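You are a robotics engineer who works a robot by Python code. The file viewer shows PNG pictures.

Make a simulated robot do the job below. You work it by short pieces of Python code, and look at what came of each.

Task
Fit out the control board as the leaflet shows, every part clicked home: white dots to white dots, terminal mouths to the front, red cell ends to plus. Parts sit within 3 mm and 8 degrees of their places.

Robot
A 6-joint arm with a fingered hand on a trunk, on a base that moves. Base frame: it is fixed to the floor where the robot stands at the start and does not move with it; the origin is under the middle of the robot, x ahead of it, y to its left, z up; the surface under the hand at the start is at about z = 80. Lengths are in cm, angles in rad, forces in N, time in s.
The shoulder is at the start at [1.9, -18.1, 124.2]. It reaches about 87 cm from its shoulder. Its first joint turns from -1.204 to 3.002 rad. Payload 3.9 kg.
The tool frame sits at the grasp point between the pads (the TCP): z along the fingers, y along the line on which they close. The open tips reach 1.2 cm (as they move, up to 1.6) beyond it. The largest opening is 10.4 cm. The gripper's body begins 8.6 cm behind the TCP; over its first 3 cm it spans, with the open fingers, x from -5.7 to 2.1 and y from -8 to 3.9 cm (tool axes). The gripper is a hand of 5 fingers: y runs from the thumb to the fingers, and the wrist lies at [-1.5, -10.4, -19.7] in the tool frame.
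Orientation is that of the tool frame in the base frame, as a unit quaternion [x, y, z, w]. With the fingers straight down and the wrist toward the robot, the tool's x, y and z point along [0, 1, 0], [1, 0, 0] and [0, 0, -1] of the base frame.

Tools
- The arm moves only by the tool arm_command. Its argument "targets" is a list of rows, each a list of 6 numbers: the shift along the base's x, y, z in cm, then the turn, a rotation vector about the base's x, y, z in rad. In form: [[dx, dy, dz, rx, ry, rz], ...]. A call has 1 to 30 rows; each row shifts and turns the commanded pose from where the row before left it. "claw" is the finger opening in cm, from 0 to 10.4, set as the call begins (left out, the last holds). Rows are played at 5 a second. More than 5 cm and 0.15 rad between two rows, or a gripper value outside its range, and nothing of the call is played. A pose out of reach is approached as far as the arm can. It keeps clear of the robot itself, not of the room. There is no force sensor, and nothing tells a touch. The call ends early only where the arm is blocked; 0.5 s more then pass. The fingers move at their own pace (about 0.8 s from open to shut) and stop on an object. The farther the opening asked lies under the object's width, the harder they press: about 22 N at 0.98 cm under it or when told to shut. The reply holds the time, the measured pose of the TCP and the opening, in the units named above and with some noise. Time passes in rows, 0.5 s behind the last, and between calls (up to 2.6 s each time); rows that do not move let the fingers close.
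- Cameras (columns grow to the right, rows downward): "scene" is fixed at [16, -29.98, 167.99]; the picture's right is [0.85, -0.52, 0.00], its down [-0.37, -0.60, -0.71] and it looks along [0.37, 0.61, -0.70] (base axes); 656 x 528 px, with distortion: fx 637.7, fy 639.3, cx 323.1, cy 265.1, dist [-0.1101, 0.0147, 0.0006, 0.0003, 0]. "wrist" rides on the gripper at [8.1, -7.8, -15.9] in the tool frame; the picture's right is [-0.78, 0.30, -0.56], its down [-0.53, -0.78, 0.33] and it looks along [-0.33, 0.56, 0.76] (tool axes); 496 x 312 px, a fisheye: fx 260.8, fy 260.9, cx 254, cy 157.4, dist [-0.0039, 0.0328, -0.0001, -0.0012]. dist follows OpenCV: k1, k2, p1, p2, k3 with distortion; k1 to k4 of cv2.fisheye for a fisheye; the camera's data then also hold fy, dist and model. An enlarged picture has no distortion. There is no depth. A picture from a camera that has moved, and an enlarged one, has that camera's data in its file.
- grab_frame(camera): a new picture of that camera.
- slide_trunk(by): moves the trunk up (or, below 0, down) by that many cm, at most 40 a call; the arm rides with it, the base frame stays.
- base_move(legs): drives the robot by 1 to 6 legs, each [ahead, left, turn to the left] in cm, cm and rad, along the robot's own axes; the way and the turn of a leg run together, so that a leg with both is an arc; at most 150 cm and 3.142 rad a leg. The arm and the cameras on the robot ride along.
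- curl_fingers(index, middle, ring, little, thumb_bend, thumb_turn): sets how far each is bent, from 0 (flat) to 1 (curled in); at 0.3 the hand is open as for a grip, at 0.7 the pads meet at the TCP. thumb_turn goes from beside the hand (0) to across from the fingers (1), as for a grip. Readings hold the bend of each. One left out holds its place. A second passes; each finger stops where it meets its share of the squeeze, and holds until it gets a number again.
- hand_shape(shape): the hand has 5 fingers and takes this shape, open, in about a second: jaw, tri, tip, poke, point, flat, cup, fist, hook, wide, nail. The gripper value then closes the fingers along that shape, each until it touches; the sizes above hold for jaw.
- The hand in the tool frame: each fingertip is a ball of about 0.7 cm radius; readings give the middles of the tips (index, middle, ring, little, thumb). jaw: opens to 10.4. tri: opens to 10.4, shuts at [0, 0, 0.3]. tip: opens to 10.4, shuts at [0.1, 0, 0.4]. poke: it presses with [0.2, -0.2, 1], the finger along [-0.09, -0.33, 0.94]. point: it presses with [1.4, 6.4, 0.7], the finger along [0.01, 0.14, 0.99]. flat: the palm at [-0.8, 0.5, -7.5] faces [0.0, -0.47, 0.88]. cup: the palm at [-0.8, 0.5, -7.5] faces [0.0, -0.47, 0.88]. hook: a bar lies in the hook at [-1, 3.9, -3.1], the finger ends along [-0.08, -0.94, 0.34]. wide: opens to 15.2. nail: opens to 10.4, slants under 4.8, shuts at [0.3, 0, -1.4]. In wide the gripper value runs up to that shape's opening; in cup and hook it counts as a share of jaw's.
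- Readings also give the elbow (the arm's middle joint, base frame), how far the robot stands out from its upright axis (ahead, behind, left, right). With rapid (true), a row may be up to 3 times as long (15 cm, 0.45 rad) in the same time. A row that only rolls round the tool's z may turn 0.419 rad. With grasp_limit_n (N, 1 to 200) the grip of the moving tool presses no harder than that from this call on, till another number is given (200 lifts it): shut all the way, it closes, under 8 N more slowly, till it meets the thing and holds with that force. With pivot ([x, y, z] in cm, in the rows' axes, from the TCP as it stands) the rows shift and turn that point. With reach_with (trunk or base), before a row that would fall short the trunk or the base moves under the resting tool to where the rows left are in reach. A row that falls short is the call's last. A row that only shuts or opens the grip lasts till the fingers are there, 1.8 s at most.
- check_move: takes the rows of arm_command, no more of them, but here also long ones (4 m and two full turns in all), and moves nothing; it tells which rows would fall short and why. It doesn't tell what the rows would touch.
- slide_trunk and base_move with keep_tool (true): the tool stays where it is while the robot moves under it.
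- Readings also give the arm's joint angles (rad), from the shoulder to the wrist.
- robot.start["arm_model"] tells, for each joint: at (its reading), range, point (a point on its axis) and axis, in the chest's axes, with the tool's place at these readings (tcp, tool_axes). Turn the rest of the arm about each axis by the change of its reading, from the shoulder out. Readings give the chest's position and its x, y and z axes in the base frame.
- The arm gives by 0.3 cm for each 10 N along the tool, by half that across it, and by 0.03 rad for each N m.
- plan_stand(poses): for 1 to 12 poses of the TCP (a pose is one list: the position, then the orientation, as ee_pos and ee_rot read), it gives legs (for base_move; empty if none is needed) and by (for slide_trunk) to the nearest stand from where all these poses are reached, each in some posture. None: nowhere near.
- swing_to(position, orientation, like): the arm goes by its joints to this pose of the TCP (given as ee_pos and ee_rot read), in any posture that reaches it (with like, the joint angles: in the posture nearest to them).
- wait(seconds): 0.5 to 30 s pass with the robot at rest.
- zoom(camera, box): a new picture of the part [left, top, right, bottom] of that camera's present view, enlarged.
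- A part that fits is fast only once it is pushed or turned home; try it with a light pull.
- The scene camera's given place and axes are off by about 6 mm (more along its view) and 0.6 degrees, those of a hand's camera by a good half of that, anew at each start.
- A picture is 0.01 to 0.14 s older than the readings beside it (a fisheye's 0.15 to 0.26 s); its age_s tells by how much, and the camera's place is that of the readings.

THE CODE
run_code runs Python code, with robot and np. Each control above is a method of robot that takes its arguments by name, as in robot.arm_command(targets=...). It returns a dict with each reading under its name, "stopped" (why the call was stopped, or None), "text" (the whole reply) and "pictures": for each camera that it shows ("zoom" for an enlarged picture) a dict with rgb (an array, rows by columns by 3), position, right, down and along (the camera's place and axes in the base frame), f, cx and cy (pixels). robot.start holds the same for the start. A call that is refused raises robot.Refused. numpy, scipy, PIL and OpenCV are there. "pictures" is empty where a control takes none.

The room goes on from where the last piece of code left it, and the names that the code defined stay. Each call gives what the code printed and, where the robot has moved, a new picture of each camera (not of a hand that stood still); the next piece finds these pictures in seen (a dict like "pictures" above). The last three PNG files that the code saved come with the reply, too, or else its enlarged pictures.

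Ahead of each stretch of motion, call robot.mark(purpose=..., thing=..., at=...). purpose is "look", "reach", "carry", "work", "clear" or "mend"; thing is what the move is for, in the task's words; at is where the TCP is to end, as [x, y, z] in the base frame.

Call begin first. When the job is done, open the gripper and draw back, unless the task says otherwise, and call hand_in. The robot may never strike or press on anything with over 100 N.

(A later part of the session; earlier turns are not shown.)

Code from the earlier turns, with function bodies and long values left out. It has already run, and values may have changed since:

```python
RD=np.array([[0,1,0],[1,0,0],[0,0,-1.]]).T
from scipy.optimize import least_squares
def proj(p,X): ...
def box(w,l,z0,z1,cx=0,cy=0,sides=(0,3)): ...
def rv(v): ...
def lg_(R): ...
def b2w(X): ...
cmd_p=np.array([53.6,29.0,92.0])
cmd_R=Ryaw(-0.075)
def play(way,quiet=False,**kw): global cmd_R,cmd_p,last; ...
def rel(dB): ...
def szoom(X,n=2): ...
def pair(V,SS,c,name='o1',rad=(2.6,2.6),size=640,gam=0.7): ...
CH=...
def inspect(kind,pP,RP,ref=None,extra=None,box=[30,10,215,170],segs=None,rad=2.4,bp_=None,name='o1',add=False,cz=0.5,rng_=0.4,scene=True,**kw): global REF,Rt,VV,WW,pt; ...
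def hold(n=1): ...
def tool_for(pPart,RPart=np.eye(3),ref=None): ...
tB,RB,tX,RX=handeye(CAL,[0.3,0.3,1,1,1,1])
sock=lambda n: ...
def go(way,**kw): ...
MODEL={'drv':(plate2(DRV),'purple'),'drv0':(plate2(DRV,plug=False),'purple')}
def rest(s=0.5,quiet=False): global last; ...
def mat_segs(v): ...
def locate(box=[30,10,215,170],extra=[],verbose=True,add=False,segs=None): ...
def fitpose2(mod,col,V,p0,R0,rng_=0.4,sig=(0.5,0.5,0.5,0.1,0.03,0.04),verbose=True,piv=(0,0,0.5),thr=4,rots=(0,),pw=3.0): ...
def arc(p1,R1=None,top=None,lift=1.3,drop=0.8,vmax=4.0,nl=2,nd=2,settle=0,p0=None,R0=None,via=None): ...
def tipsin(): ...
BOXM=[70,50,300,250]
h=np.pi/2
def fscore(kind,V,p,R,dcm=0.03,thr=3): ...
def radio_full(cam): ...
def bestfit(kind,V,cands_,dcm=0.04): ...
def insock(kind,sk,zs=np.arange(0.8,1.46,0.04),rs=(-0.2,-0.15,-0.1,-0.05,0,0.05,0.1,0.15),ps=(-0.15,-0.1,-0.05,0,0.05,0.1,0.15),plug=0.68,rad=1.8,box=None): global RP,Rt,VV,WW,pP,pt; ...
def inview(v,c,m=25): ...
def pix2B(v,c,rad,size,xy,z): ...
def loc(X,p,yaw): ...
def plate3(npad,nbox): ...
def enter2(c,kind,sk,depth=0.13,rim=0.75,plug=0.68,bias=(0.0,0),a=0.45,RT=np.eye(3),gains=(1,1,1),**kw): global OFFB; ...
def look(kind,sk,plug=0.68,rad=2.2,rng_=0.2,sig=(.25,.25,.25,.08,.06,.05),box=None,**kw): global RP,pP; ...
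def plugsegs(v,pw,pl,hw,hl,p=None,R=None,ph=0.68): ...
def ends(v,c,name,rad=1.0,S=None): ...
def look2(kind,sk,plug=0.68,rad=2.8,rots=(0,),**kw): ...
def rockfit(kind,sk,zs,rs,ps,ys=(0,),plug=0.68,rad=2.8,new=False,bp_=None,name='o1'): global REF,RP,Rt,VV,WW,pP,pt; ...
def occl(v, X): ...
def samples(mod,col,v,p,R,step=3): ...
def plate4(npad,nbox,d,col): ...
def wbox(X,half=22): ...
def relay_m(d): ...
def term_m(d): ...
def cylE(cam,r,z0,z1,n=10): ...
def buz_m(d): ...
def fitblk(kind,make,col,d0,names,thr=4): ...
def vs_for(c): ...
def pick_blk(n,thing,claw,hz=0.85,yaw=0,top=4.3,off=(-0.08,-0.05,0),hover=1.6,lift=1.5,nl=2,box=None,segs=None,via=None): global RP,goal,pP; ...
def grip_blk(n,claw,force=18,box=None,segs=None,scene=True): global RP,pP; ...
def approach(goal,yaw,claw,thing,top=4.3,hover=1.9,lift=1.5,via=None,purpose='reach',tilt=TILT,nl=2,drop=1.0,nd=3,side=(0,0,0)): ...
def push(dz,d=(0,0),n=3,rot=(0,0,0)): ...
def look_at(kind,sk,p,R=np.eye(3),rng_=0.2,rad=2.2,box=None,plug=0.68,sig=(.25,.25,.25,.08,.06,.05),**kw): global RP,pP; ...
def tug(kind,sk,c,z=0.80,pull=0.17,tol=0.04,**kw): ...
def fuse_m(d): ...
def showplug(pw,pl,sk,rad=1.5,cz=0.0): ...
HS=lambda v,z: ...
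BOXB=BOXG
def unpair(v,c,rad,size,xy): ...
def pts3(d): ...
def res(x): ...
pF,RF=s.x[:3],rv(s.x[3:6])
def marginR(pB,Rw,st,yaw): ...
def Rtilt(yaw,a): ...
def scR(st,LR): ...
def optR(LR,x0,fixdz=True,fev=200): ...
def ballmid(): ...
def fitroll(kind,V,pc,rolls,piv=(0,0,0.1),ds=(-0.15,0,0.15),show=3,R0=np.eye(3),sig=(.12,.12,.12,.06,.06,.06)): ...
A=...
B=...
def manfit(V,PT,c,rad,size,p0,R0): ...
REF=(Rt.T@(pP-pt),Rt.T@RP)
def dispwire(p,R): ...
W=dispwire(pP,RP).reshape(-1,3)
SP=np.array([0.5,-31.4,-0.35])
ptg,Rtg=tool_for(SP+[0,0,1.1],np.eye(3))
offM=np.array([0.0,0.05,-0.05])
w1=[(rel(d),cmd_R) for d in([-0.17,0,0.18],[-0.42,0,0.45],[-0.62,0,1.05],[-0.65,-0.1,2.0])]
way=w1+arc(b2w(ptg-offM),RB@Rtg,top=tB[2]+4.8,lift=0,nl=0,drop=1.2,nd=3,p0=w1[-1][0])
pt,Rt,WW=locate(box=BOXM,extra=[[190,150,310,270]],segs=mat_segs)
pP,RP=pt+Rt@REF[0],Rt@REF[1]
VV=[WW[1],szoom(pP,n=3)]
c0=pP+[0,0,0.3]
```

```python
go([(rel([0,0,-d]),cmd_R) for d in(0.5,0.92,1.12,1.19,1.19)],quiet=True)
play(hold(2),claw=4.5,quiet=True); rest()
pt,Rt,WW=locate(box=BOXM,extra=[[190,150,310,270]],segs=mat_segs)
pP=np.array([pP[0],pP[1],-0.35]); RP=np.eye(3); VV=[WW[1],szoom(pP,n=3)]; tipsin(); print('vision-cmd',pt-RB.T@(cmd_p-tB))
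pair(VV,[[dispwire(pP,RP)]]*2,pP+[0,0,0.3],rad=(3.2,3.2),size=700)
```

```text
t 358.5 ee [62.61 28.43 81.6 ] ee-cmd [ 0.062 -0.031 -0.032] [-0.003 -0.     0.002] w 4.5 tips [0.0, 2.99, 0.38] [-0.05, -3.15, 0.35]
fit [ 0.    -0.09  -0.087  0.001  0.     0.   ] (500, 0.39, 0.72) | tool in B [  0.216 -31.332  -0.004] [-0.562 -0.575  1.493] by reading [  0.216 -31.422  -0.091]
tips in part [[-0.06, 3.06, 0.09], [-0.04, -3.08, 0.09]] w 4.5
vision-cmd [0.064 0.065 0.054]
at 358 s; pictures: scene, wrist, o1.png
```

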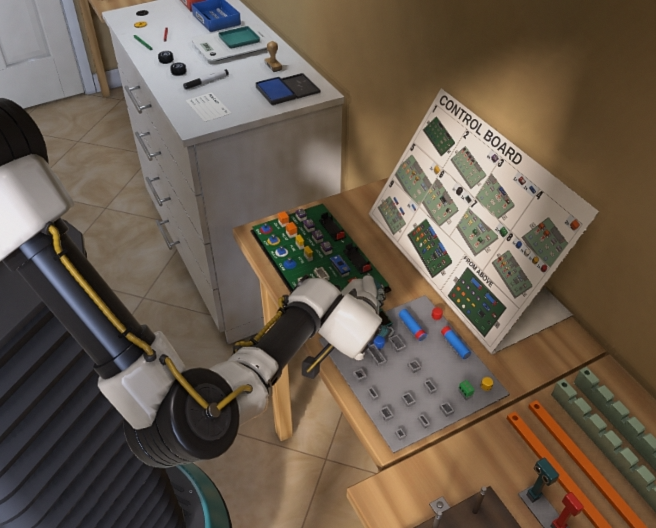

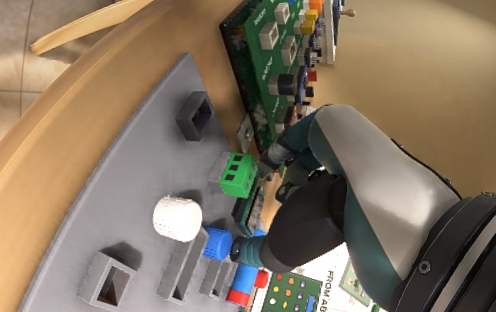

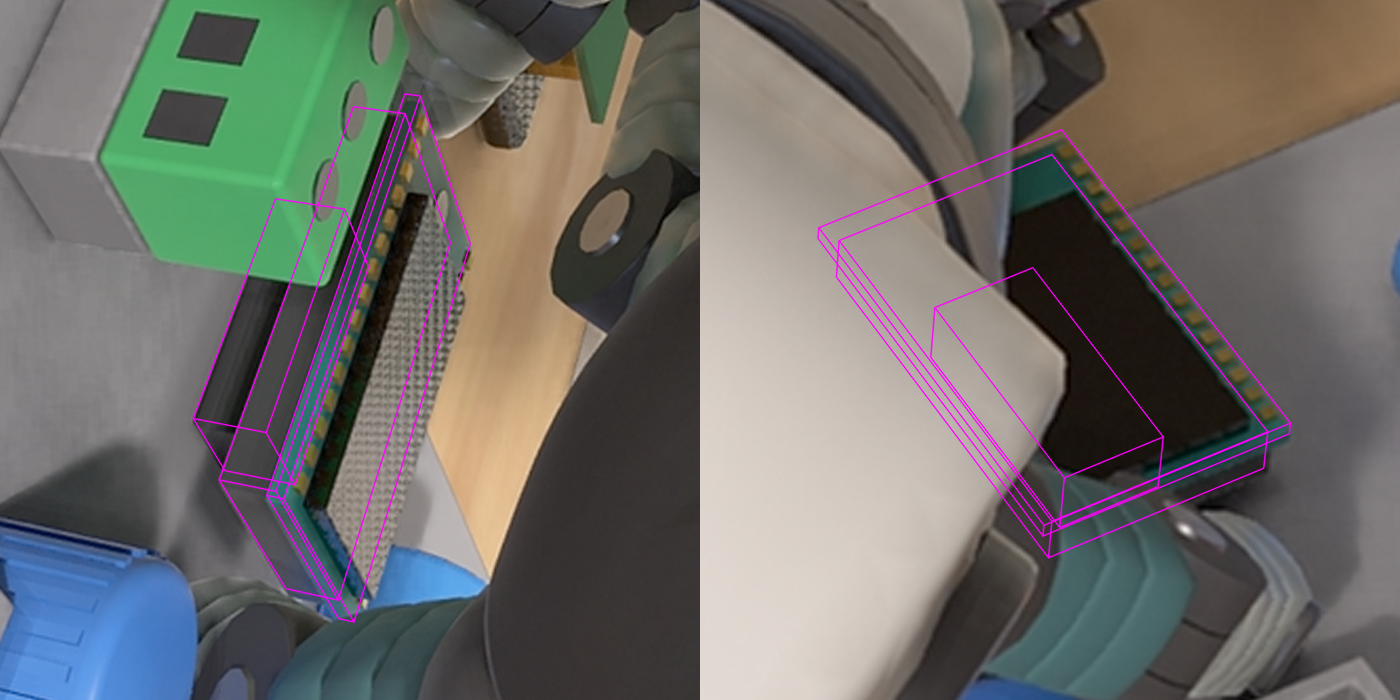

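```python
R1=Rtilt(h,-0.03); R0_=cmd_R.copy(); bt=np.array([0,-0.08,0.36])
bw0=cmd_p+R0_@bt; bw1=bw0+RB@np.array([0.05,-0.06,0.15]); w=lg_(R1@R0_.T)
ss=[0.08,0.26,0.46,0.66,0.84,0.96,1.0]
way=[]
for s in ss:
    R=rv(w*s)@R0_; way.append((bw0+(bw1-bw0)*s+[0,0,0.12*np.sin(np.pi*s)]-R@bt,R))
go(way,quiet=True); rest()
pP,RP=inspect('disp',pP,RP,box=BOXM,segs=mat_segs,rng_=0.1,rad=3.2,sig=(.1,.1,.02,.02,.02,.03),thr=3,bp_=[190,150,310,270],cz=0.3); tipsin(); print('vision-cmd',pt-RB.T@(cmd_p-tB),'balls',ballmid())
```

```text
t 360.9 ee [62.65 28.49 81.93] ee-cmd [-0.17   0.12   0.056] [ 0.002 -0.001 -0.002] w 4.57 tips [0.0, 2.99, 0.38] [-0.05, -3.16, 0.34]
fit [-0.062 -0.037  0.101  0.001 -0.004  0.001] (586, 0.27, 0.86) | tool in B [  0.313 -31.322   0.138] [ 0.007 -0.05   1.568] by reading [  0.251 -31.359   0.239]
part [  0.579 -31.44   -0.349] rot [-0.003 -0.012 -0.006] | seen [0.79, 0.46] med 0.35
in tool [-0.252 -0.135  0.49 ] [-0.019  0.043 -1.574]
tips in part [[-0.27, 3.12, 0.23], [-0.19, -3.03, 0.03]] w 4.57
vision-cmd [-0.116  0.143 -0.046] balls [  0.348 -31.394  -0.224]
at 361 s; pictures: scene, wrist, o1.png
```

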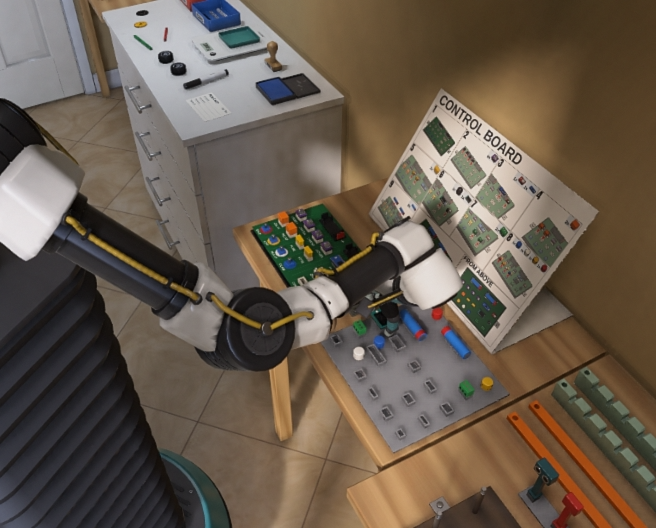

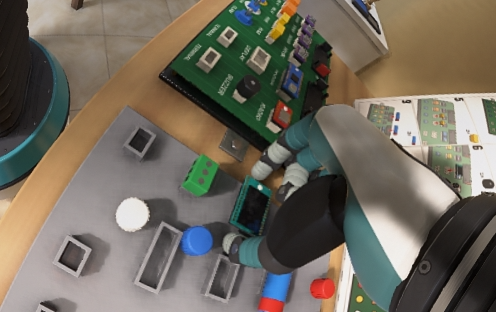

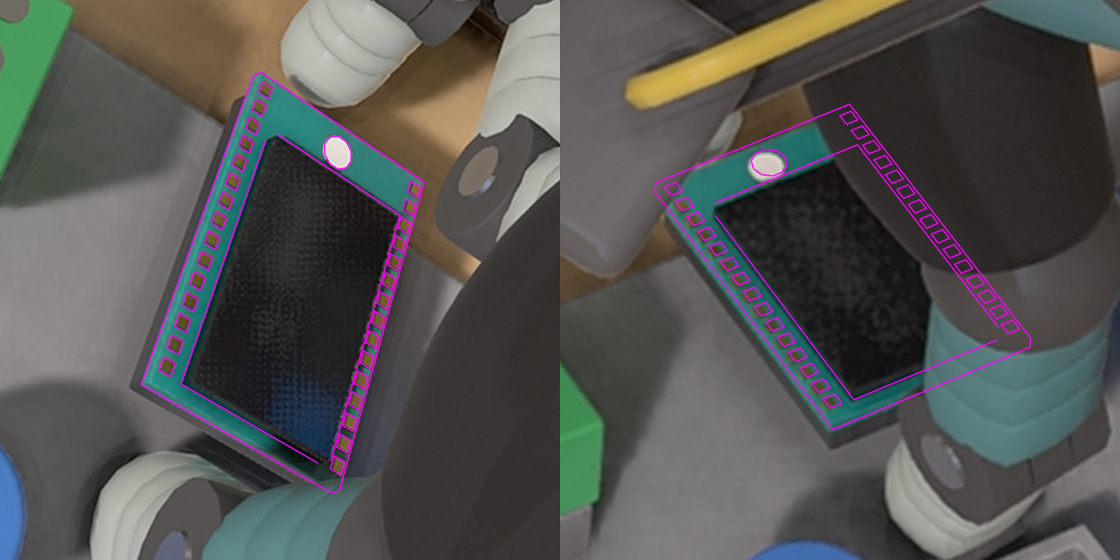

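```python
go([(rel([0.13,0.0,0.0]),cmd_R),(rel([0.21,0.0,0.01]),cmd_R)],quiet=True); rest()
pP,RP=inspect('disp',pP,RP,box=BOXM,segs=mat_segs,rng_=0.1,rad=3.2,sig=(.1,.1,.02,.02,.02,.03),thr=3,bp_=[190,150,310,270],cz=0.3); tipsin(); print('vision-cmd',pt-RB.T@(cmd_p-tB),'balls',ballmid())
```

```text
t 362.3 ee [62.98 28.56 81.81] ee-cmd [-0.049  0.206 -0.074] [ 0.002 -0.003 -0.004] w 4.48 tips [0.0, 2.99, 0.38] [-0.04, -3.11, 0.27]
fit [ 0.004  0.057 -0.029  0.    -0.004 -0.001] (605, 0.26, 0.83) | tool in B [  0.571 -31.321   0.148] [ 0.006 -0.051  1.568] by reading [  0.575 -31.264   0.119]
part [  0.58  -31.441  -0.349] rot [-0.005 -0.016 -0.007] | seen [0.8, 0.52] med 0.35
in tool [ 0.004 -0.139  0.493] [-0.023  0.043 -1.574]
tips in part [[-0.01, 3.12, 0.24], [0.05, -2.98, 0.1]] w 4.48
vision-cmd [-0.069  0.145 -0.046] balls [  0.6   -31.369  -0.178]
at 362 s; pictures: scene, wrist, o1.png
```

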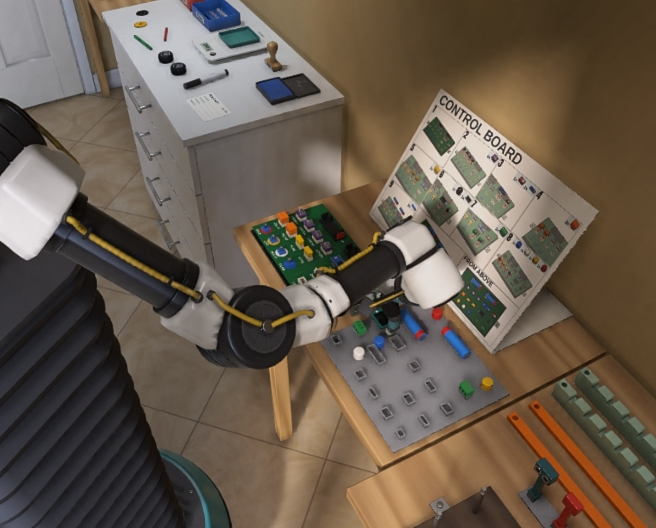

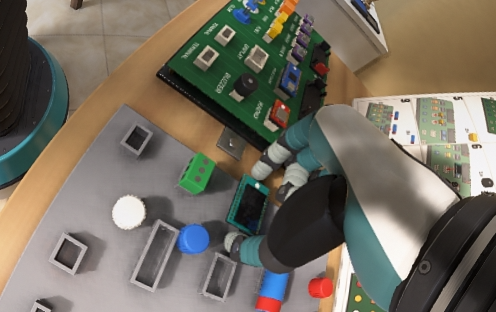

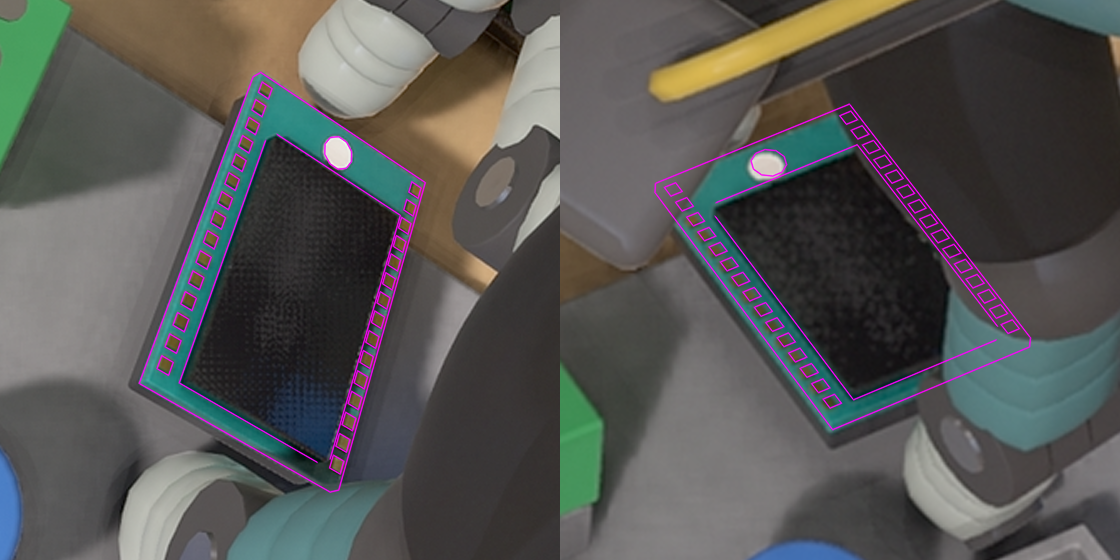

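```python
play(hold(1),claw=0,grasp_limit_n=5,quiet=True); rest()
pP,RP=inspect('disp',pP,RP,box=BOXM,segs=mat_segs,rng_=0.2,rad=3.2,sig=(.15,.15,.12,.06,.08,.06),thr=3,bp_=[190,150,310,270],cz=0.3); tipsin(); print('vision-cmd',pt-RB.T@(cmd_p-tB),'balls',ballmid())
```

```text
t 364.4 ee [62.98 28.56 81.81] ee-cmd [-0.049  0.206 -0.074] [ 0.002 -0.003 -0.004] w 3.37 tips [0.08, 2.27, 0.39] [0.01, -2.61, 0.28]
fit [-0.003  0.055 -0.025  0.    -0.004 -0.001] (610, 0.23, 0.83) | tool in B [  0.578 -31.319   0.144] [ 0.006 -0.052  1.568] by reading [  0.575 -31.264   0.119]
part [  0.57  -31.411  -0.283] rot [-0.006 -0.034  0.   ] | seen [0.8, 0.5] med 0.35
in tool [ 0.021 -0.107  0.423] [-0.037  0.029 -1.567]
tips in part [[-0.05, 2.37, 0.13], [0.0, -2.51, 0.04]] w 3.37
vision-cmd [-0.061  0.147 -0.05 ] balls [  0.543 -31.477  -0.198]
at 364 s; pictures: scene, wrist, o1.png
```

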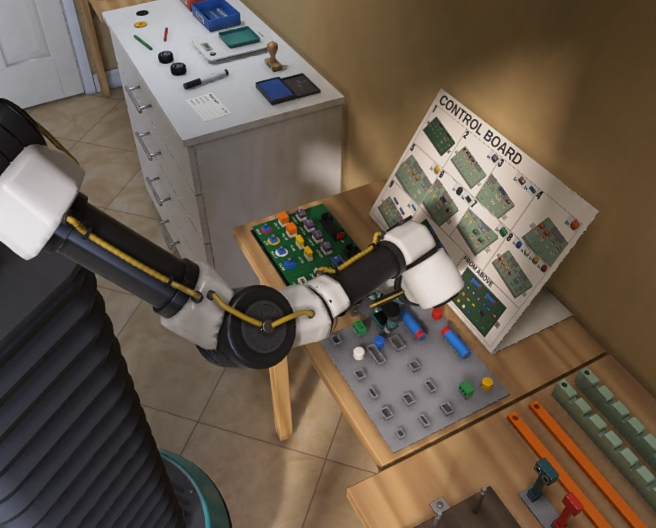

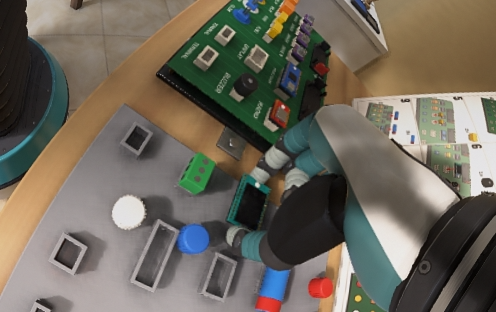

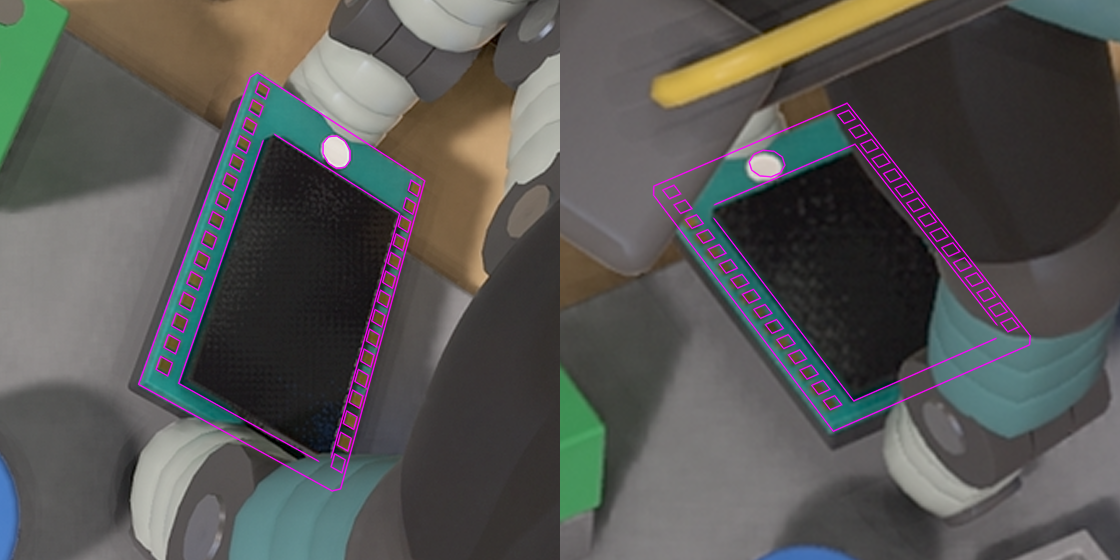

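```python
OFFB=np.array([0.03,0.08,-0.11])
pT=[-4,-17.1,1.85]; ptg,Rtg=tool_for(pT); ptg=ptg-OFFB
robot.mark(purpose='mend',thing='display',at=b2w(ptg-[0,0,1.0]).round(1).tolist())
go(arc(b2w(ptg),RB@Rtg,top=tB[2]+4.6,lift=2.4,nl=3,drop=1.2,nd=3),quiet=True); rest()
BOXE=[190,150,310,270]
look('disp','disp',plug=0.7,rad=3.0,bp_=BOXE)
```

```text
t 367.7 ee [59.36 43.1  84.04] ee-cmd [-0.14   0.058 -0.043] [ 0.003 -0.002 -0.002] w 3.51 tips [0.0, 2.29, 0.36] [0.01, -2.61, 0.28]
fit [-0.163 -0.046  0.025  0.    -0.001 -0.   ] (186, 0.12, 0.99) | tool in B [ -3.987 -16.998   2.319] [ 0.039 -0.032  1.566] by reading [ -4.151 -17.044   2.344]
part [ -4.019 -17.122   1.963] rot [ 0.013  0.006 -0.028] | seen [0.8, 0.71] med 0.31
in tool [ 0.03  -0.14   0.351] [-0.024  0.026 -1.594]
tips in part [[-0.03, 2.43, 0.07], [0.08, -2.47, -0.01]] w 3.51
tip [ -4.024 -17.113   1.263] vision-cmd [ 0.02   0.093 -0.068]
at 368 s; pictures: scene, wrist, o1.png
```

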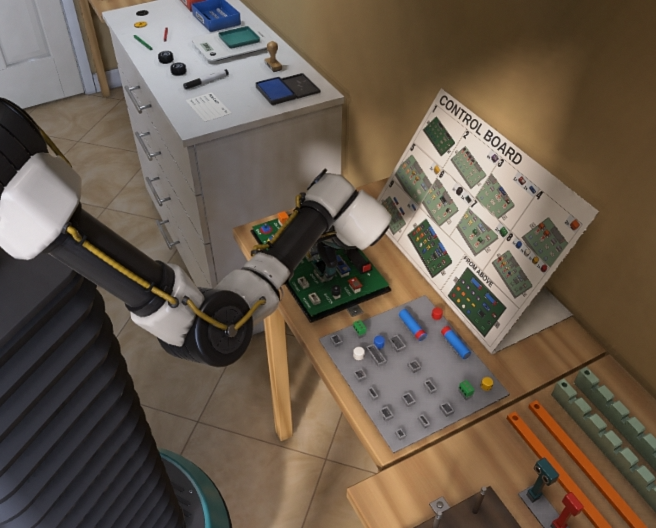

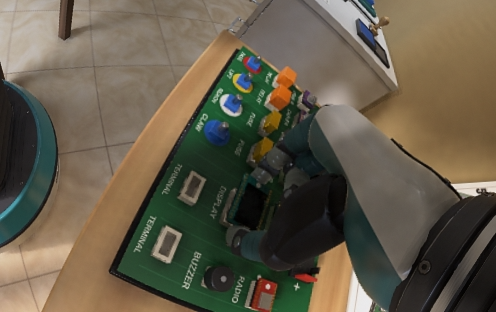

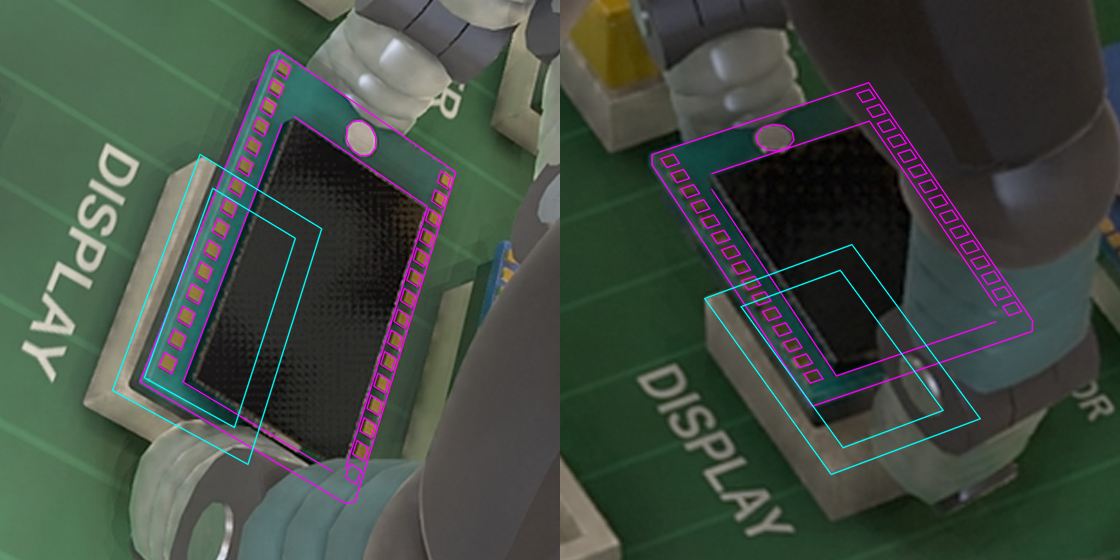

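```python
enter2((-4,-17.1),'disp','disp',depth=0.15,plug=0.7,a=0.6,gains=(0.6,0.5,0.9),rad=3.0,bp_=BOXE); print(OFFB)
```

```text
fit [-0.076 -0.061  0.039  0.001 -0.001 -0.   ] (182, 0.14, 0.99) | tool in B [ -3.93  -16.911   1.715] [ 0.032 -0.026  1.592] by reading [ -4.006 -16.973   1.754]
part [ -3.96  -17.063   1.434] rot [ 0.002  0.005 -0.003] | seen [0.84, 0.72] med 0.3
in tool [ 0.032 -0.162  0.276] [-0.027  0.029 -1.595]
tips in part [[-0.08, 2.33, -0.03], [0.08, -2.45, -0.09]] w 3.51
tip [ -3.963 -17.062   0.734] vision-cmd [ 0.064  0.152 -0.025]
[ 0.024  0.088 -0.085]
at 369 s; pictures: scene, wrist, o1.png
```

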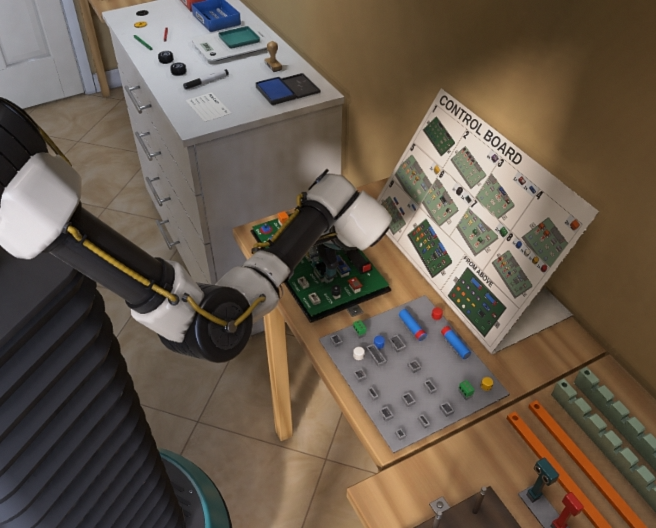

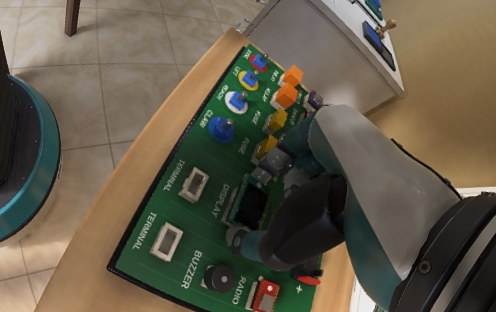

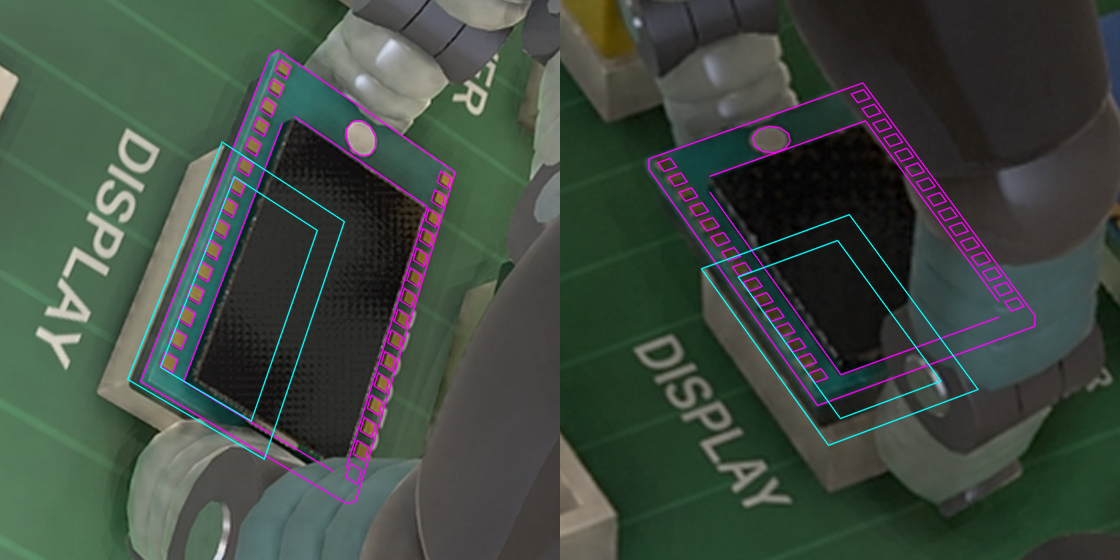

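```python
robot.mark(purpose='work',thing='display',at=b2w(pt-[0,0,0.65]).round(1).tolist())
go([(rel([-0.04,-0.06,-0.02]),cmd_R),(rel([-0.04,-0.06,-0.11]),cmd_R),(rel([-0.04,-0.06,-0.2]),cmd_R)],claw=0,grasp_limit_n=8,quiet=True); rest()
look_at('disp','disp',pP-[0.02,0.02,0.08],RP,box=BOXB,plug=0.7,rad=3.0,bp_=BOXE); print(last['fingertips'],last['bend'])
```

```text
t 370.5 ee [59.41 43.24 83.34] ee-cmd [-0.06   0.228  0.104] [ 0.003  0.    -0.001] w 3.47 tips [0.06, 2.17, 0.39] [-0.08, -2.47, 0.24]
fit [-0.136  0.066  0.032  0.    -0.001 -0.   ] (178, 0.13, 0.99) | tool in B [ -3.975 -16.967   1.613] [ 0.032 -0.026  1.591] by reading [ -4.111 -16.901   1.644]
part [ -3.979 -17.066   1.376] rot [ 0.001 -0.018  0.038] | seen [0.83, 0.75] med 0.31
in tool [ 0.005 -0.108  0.232] [-0.045  0.012 -1.553]
tips in part [[-0.02, 2.28, -0.07], [0.04, -2.36, -0.09]] w 3.47
tip [ -3.966 -17.065   0.676] vision-cmd [0.058 0.157 0.072]
[[0.06, 2.17, 0.39], [-0.92, -0.29, -5.82], [-2.52, -0.43, -6.63], [-3.73, -0.51, -7.12], [-0.08, -2.47, 0.24]] [0.58, 1.0, 1.0, 1.0, 0.56, 1.0]
at 371 s; pictures: scene, wrist, o1.png
```

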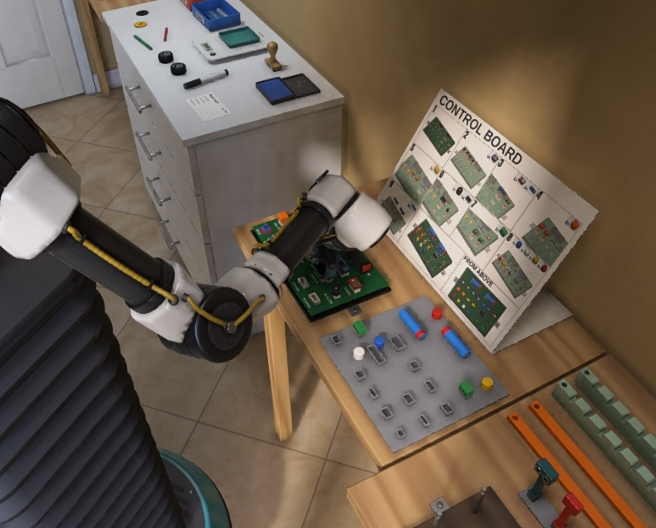

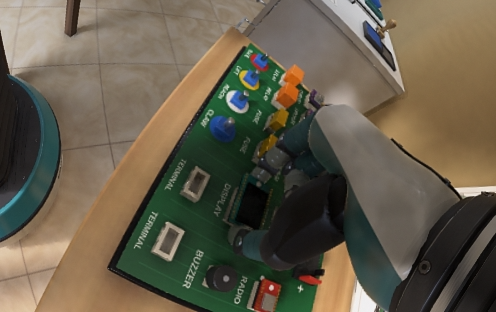

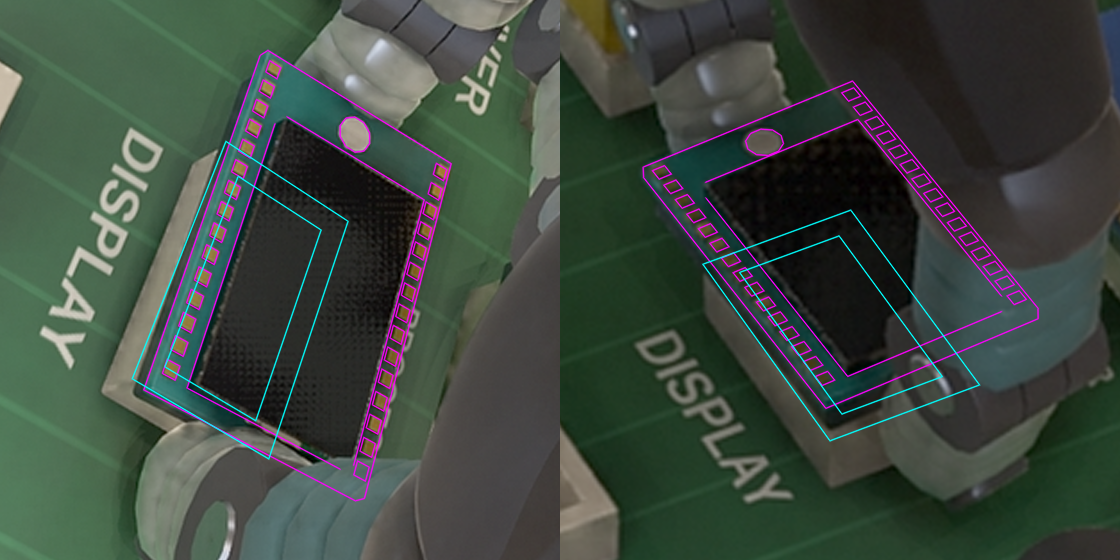

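```python
R1=rv(RB@np.array([0,0,-0.02]))@cmd_R
go([(rel([-0.01,0.0,-0.12]),R1),(rel([-0.02,0.0,-0.25]),R1)],claw=0,grasp_limit_n=9,quiet=True); rest()
look_at('disp','disp',pP-[0.0,0.0,0.12],RP,box=BOXB,plug=0.7,rad=3.0,bp_=BOXE,rng_=0.3); print(last['fingertips'],last['bend'])
```

```text
t 371.6 ee [59.45 43.09 83.23] ee-cmd [-0.     0.077  0.244] [ 0.005 -0.001  0.001] w 3.37 tips [-0.04, 2.15, 0.31] [0.03, -2.52, 0.31]
fit [-0.045 -0.077  0.024  0.001 -0.001 -0.001] (179, 0.12, 1.0) | tool in B [ -4.015 -16.971   1.51 ] [ 0.032 -0.029  1.574] by reading [ -4.06  -17.047   1.534]
part [ -3.974 -17.079   1.321] rot [ 0.013 -0.015 -0.006] | seen [0.83, 0.73] med 0.3
in tool [-0.041 -0.116  0.185] [-0.034  0.008 -1.58 ]
tips in part [[-0.02, 2.27, -0.06], [-0.05, -2.4, -0.19]] w 3.37
tip [ -3.964 -17.07    0.621] vision-cmd [0.039 0.153 0.22 ]
[[-0.04, 2.15, 0.31], [-0.92, -0.29, -5.82], [-2.52, -0.43, -6.63], [-3.73, -0.51, -7.12], [0.03, -2.52, 0.31]] [0.58, 1.0, 1.0, 1.0, 0.57, 1.0]
at 372 s; pictures: scene, wrist, o1.png
```

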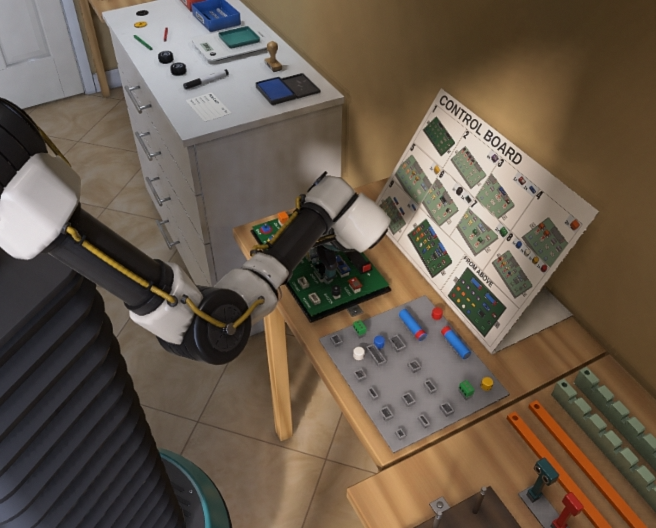

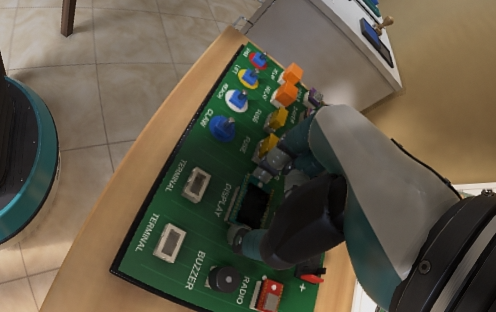

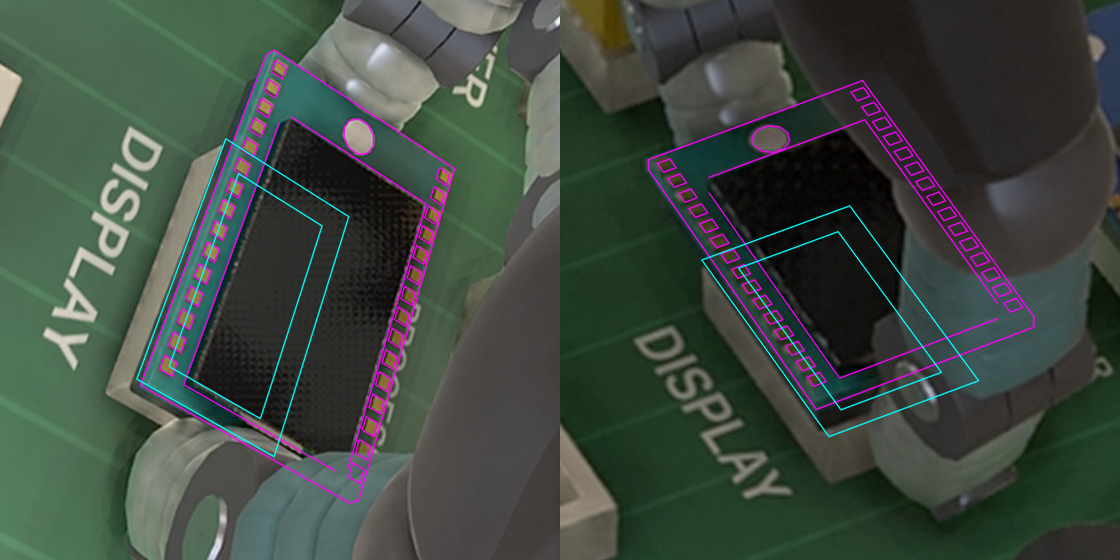

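```python
go([(rel([0.01,0.0,-0.13]),cmd_R),(rel([0.02,0.0,-0.26]),cmd_R)],claw=0,grasp_limit_n=10,quiet=True); rest()
look_at('disp','disp',pP-[0.0,0.0,0.25],RP,box=BOXB,plug=0.7,rad=3.0,bp_=BOXE,rng_=0.3); print(last['fingertips'],last['bend'])
```

```text
t 373.0 ee [59.46 43.2  82.86] ee-cmd [-0.01   0.188  0.134] [0.005 0.001 0.001] w 2.96 tips [0.06, 1.77, 0.3] [-0.07, -2.16, 0.17]
fit [-0.051  0.063  0.049  0.001 -0.    -0.   ] (175, 0.11, 1.0) | tool in B [ -4.007 -17.      1.115] [ 0.034 -0.028  1.574] by reading [ -4.058 -16.937   1.164]
part [ -3.942 -16.826   1.35 ] rot [ 0.119 -0.    -0.057] | seen [0.2, 0.4] med 0.46
in tool [-0.065  0.183 -0.228] [ 0.059 -0.068 -1.629]
tips in part [[-0.22, 1.53, -0.65], [0.14, -2.36, -0.21]] w 2.96
tip [ -3.939 -16.743   0.655] vision-cmd [0.027 0.124 0.085]
[[0.06, 1.77, 0.3], [-0.92, -0.29, -5.82], [-2.52, -0.43, -6.63], [-3.73, -0.51, -7.12], [-0.07, -2.16, 0.17]] [0.62, 1.0, 1.0, 1.0, 0.58, 1.0]
at 373 s; pictures: scene, wrist, o1.png
```

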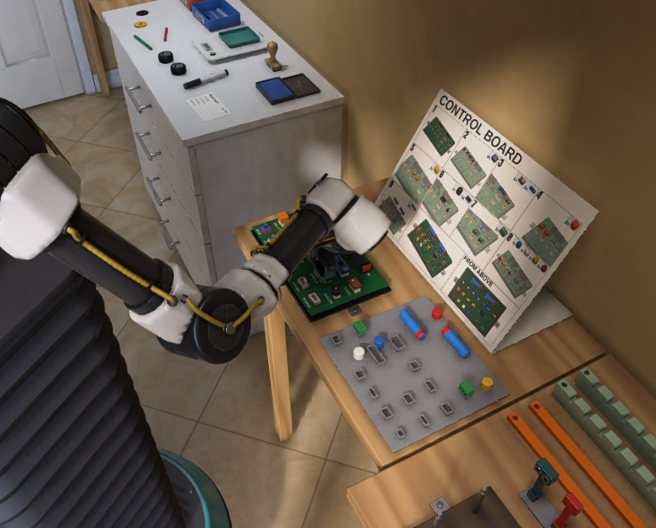

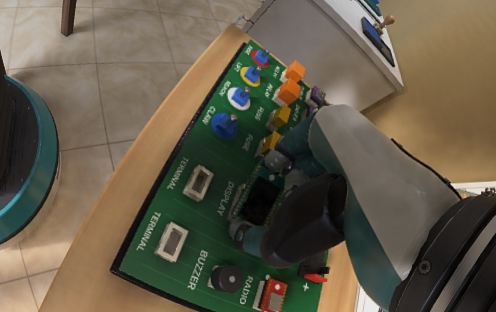

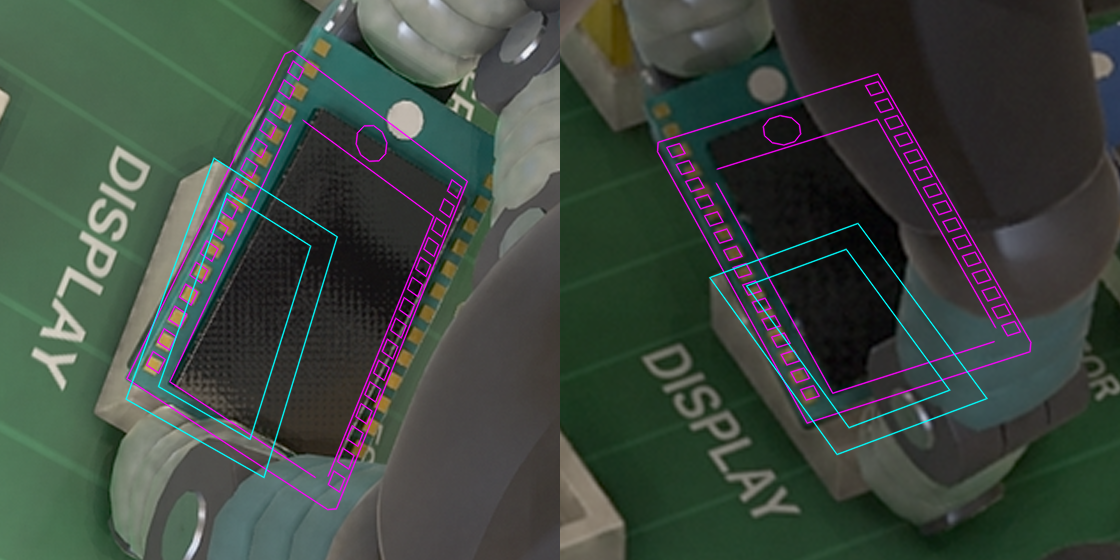

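```python
out=[]
for pit in(0.2,0.3,0.4):
  for z in(1.5,1.7):
    for vv in(-17.1,-16.9):
        p,R=np.array([-3.97,vv,z]),rv(np.array([pit,0,0]))
        for it in range(2): p,R,SS=fitpose2(*MODEL['disp'],VV,p,R,rng_=0.1001 if it==0 else 0,sig=(.2,.2,.2,.1,.1,.08),thr=3,pw=1.0,verbose=False)
        out.append((fscore('disp',VV,p,R),p,R,SS))
out.sort(key=lambda o:-o[0])
for s,p,R,_ in out[:4]: print(round(s,3),p,lg_(R),'tip',p+R@[0,0,-.7],'ends',p+R@[0,1.15,-.7],p+R@[0,-1.15,-.7])
_,pP,RP,SS=out[0]; REF=(Rt.T@(pP-pt),Rt.T@RP); tipsin()
print([(pt+Rt@np.array(last['fingertips'][i])).round(2) for i in(0,4)])
pair(VV,[[s,dispwire(pP,RP)[12:]] for s in SS],pP,rad=(3.2,3.2),size=700)
```

```text
1.456 [ -4.054 -16.784   1.995] [ 0.401 -0.079 -0.002] tip [ -4.    -16.511   1.353] ends [ -4.016 -15.453   1.802] [ -3.984 -17.57    0.904]
1.456 [ -4.054 -16.784   1.995] [ 0.401 -0.079 -0.002] tip [ -4.    -16.511   1.353] ends [ -4.016 -15.452   1.802] [ -3.984 -17.57    0.904]
1.456 [ -4.054 -16.784   1.995] [ 0.401 -0.079 -0.002] tip [ -4.    -16.511   1.353] ends [ -4.016 -15.452   1.802] [ -3.984 -17.57    0.904]
0.978 [ -4.045 -17.245   1.8  ] [ 0.408 -0.082  0.   ] tip [ -3.989 -16.968   1.16 ] ends [ -4.008 -15.912   1.615] [ -3.97  -18.023   0.704]
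tips in part [[-0.13, 1.01, -1.63], [0.08, -2.62, -0.13]] w 2.96
[array([ -4.07, -15.22,   0.88]), array([ -3.93, -19.15,   0.86])]
at 373 s; pictures: o1.png
```

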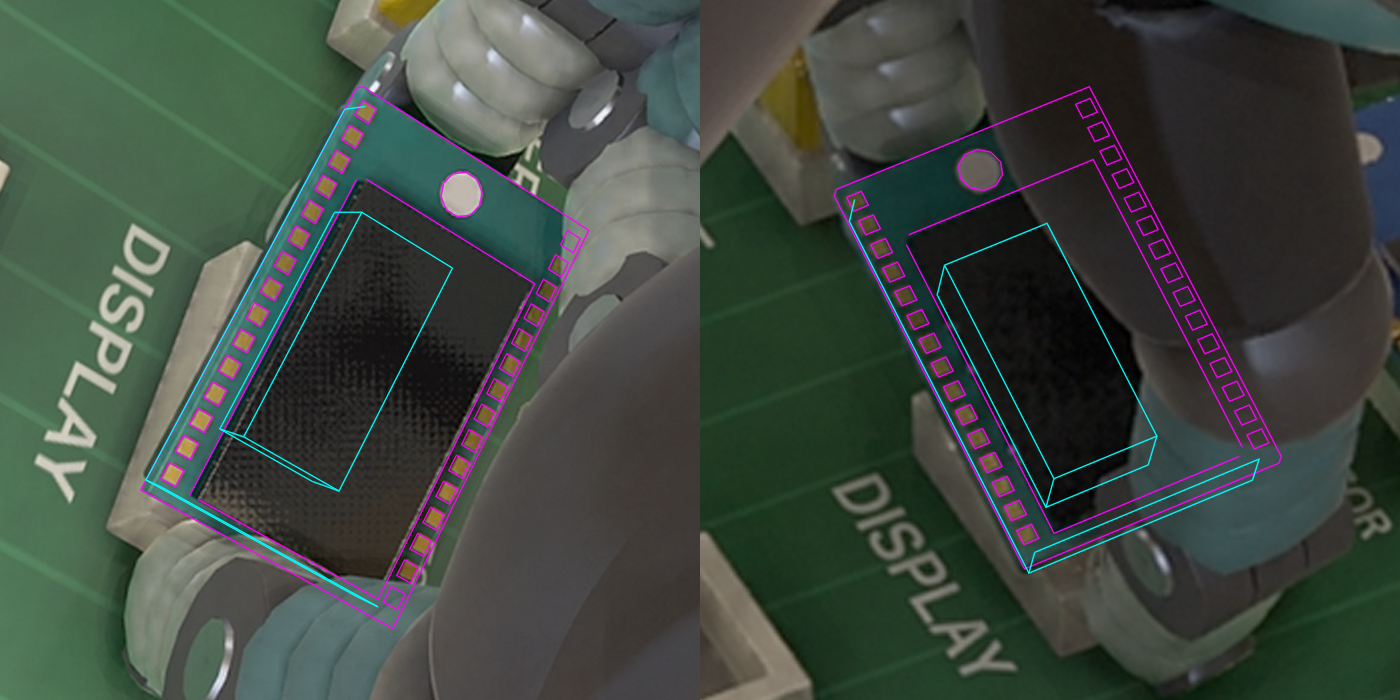

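```python
robot.mark(purpose='mend',thing='display',at=b2w(pt).round(1).tolist())
go([(rel([0,0,0.04]),cmd_R),(rel([0,0,0.08]),cmd_R)],claw=0,grasp_limit_n=2,quiet=True); rest()
def refind(cands,rad=3.2,bp_=[180,130,320,270],size=700,new=True,show=3):
    global pt,Rt,WW,VV,pP,RP,REF
    if new: pt,Rt,WW=locate(box=BOXB,extra=[bp_]); VV=[WW[1],szoom(cands[0][0],n=3)]
    out=[]
    for p,w_ in cands:
        p=np.array(p,float); R=rv(np.array(w_,float))
        for it in range(2): p,R,SS=fitpose2(*MODEL['disp'],VV,p,R,rng_=0.1001 if it==0 else 0,sig=(.2,.2,.2,.1,.1,.08),thr=3,pw=1.0,verbose=False)
        out.append((fscore('disp',VV,p,R),p,R,SS))
    out.sort(key=lambda o:-o[0])
    for s,p,R,_ in out[:show]: print(round(s,3),p,lg_(R),'tip',p+R@[0,0,-.7],'ends',p+R@[0,1.15,-.7],p+R@[0,-1.15,-.7])
    _,pP,RP,SS=out[0]; REF=(Rt.T@(pP-pt),Rt.T@RP); tipsin()
    print('balls',[(pt+Rt@np.array(last['fingertips'][i])).round(2) for i in(0,4)],'vision-cmd',pt-RB.T@(cmd_p-tB),last['bend'])
    pair(VV,[[s,sock('disp')(None)] for s in SS],pP,rad=(rad,rad),size=size)
refind([(pP+[0,dv,dz],[pit,-0.05,0]) for dv in(0,-0.2) for dz in(0,-0.2) for pit in(0.4,0.3)])
```

```text
t 374.4 ee [59.47 43.19 82.88] ee-cmd [-0.     0.178  0.074] [0.001 0.001 0.001] w 2.77 tips [-0.05, 1.84, 0.4] [-0.02, -2.16, 0.29]
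fit [-0.046  0.062  0.044  0.    -0.    -0.   ] (176, 0.1, 1.0) | tool in B [ -4.002 -17.008   1.14 ] [ 0.03  -0.025  1.574] by reading [ -4.048 -16.946   1.184]
1.469 [ -4.068 -16.758   1.922] [ 0.405 -0.082 -0.007] tip [ -4.011 -16.483   1.281] ends [ -4.021 -15.425   1.734] [ -4.    -17.54    0.829]
1.469 [ -4.067 -16.757   1.922] [ 0.405 -0.082 -0.007] tip [ -4.01  -16.482   1.281] ends [ -4.021 -15.425   1.734] [ -4.    -17.54    0.828]
1.469 [ -4.067 -16.757   1.922] [ 0.405 -0.082 -0.007] tip [ -4.01  -16.482   1.281] ends [ -4.021 -15.425   1.734] [ -4.    -17.54    0.828]
tips in part [[-0.02, 1.03, -1.66], [0.06, -2.66, -0.12]] w 2.77
balls [array([ -3.96, -15.15,   0.81]), array([ -3.98, -19.16,   0.77])] vision-cmd [0.032 0.116 0.03 ] [0.6, 0.97, 0.98, 0.99, 0.59, 1.0]
at 374 s; pictures: scene, wrist, o1.png
```

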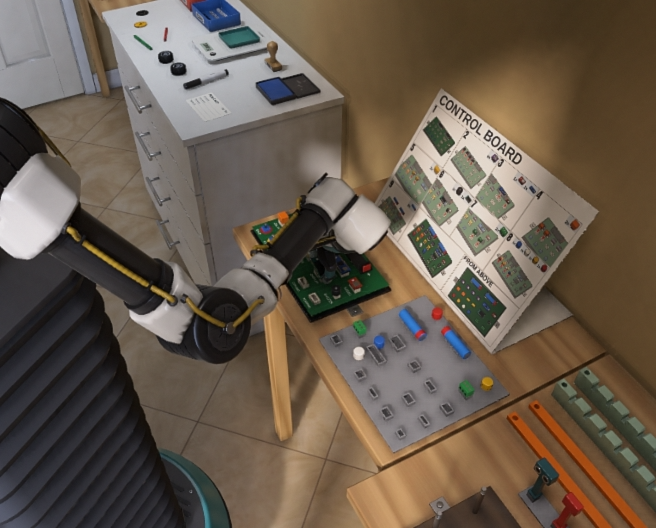

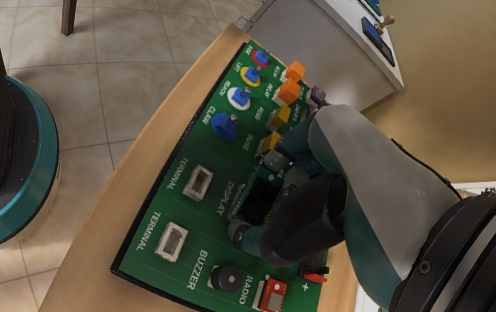

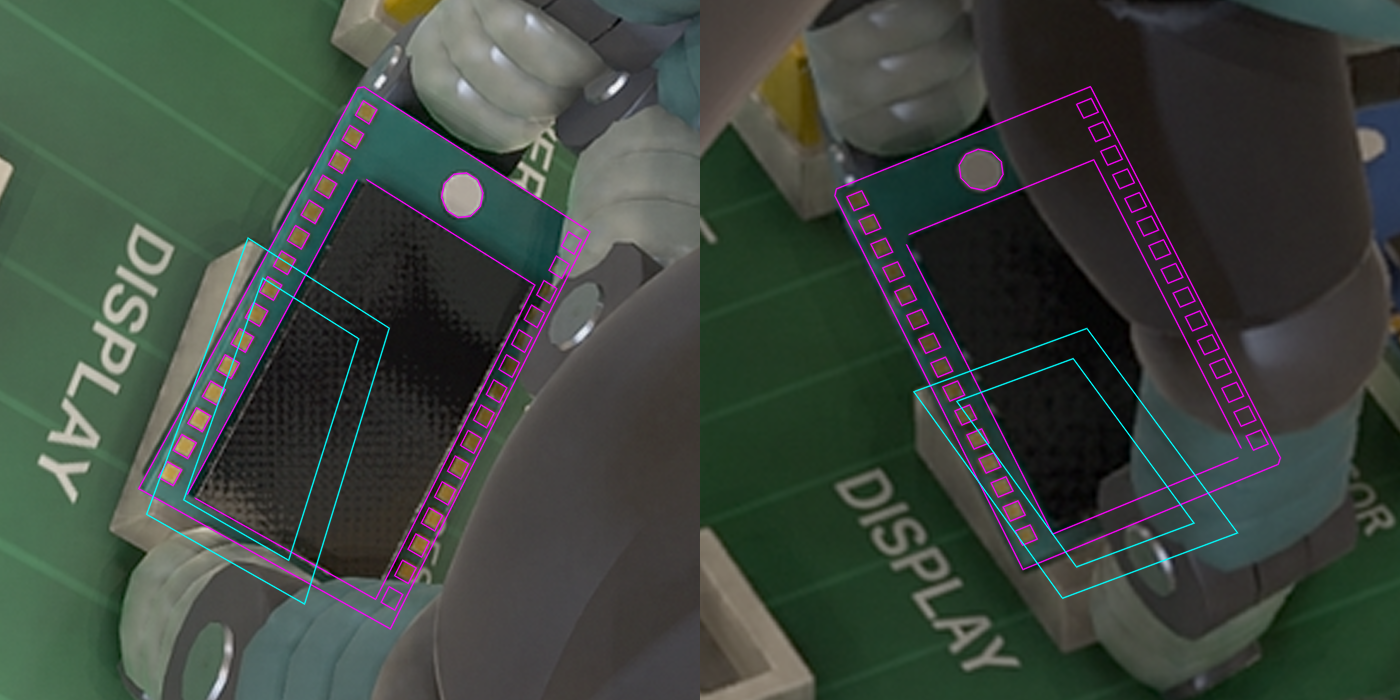

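```python
go([(rel([0,-0.02,0.05]),cmd_R)],claw=3.15,quiet=True); rest()
refind([(pP+[0,dv,dz],[pit,-0.05,0]) for dv in(0,-0.25) for dz in(-0.1,-0.35,-0.55) for pit in(0.4,0.25)])
```

```text
t 375.7 ee [59.47 43.2  82.87] ee-cmd [0.001 0.208 0.014] [0.001 0.003 0.001] w 3.1 tips [0.01, 2.05, 0.41] [-0.07, -2.28, 0.32]
fit [-0.048  0.069  0.049  0.    -0.    -0.   ] (176, 0.1, 0.99) | tool in B [ -4.001 -17.005   1.125] [ 0.032 -0.023  1.574] by reading [ -4.048 -16.936   1.174]
1.269 [ -3.839 -16.773   1.833] [ 0.336  0.008 -0.043] tip [ -3.84  -16.542   1.172] ends [ -3.79  -15.457   1.551] [ -3.89  -17.626   0.793]
1.268 [ -3.839 -16.771   1.834] [ 0.338  0.007 -0.042] tip [ -3.839 -16.539   1.174] ends [ -3.79  -15.455   1.555] [ -3.888 -17.622   0.792]
0.643 [ -4.013 -16.788   1.852] [ 0.311 -0.105 -0.069] tip [ -3.933 -16.577   1.19 ] ends [ -3.874 -15.485   1.545] [ -3.992 -17.669   0.834]
tips in part [[-0.24, 1.37, -1.59], [0.03, -2.73, -0.22]] w 3.1
balls [array([ -4.02, -14.94,   0.79]), array([ -3.93, -19.27,   0.73])] vision-cmd [ 0.033  0.138 -0.035] [0.59, 0.97, 0.98, 1.0, 0.57, 1.0]
at 376 s; pictures: scene, wrist, o1.png
```

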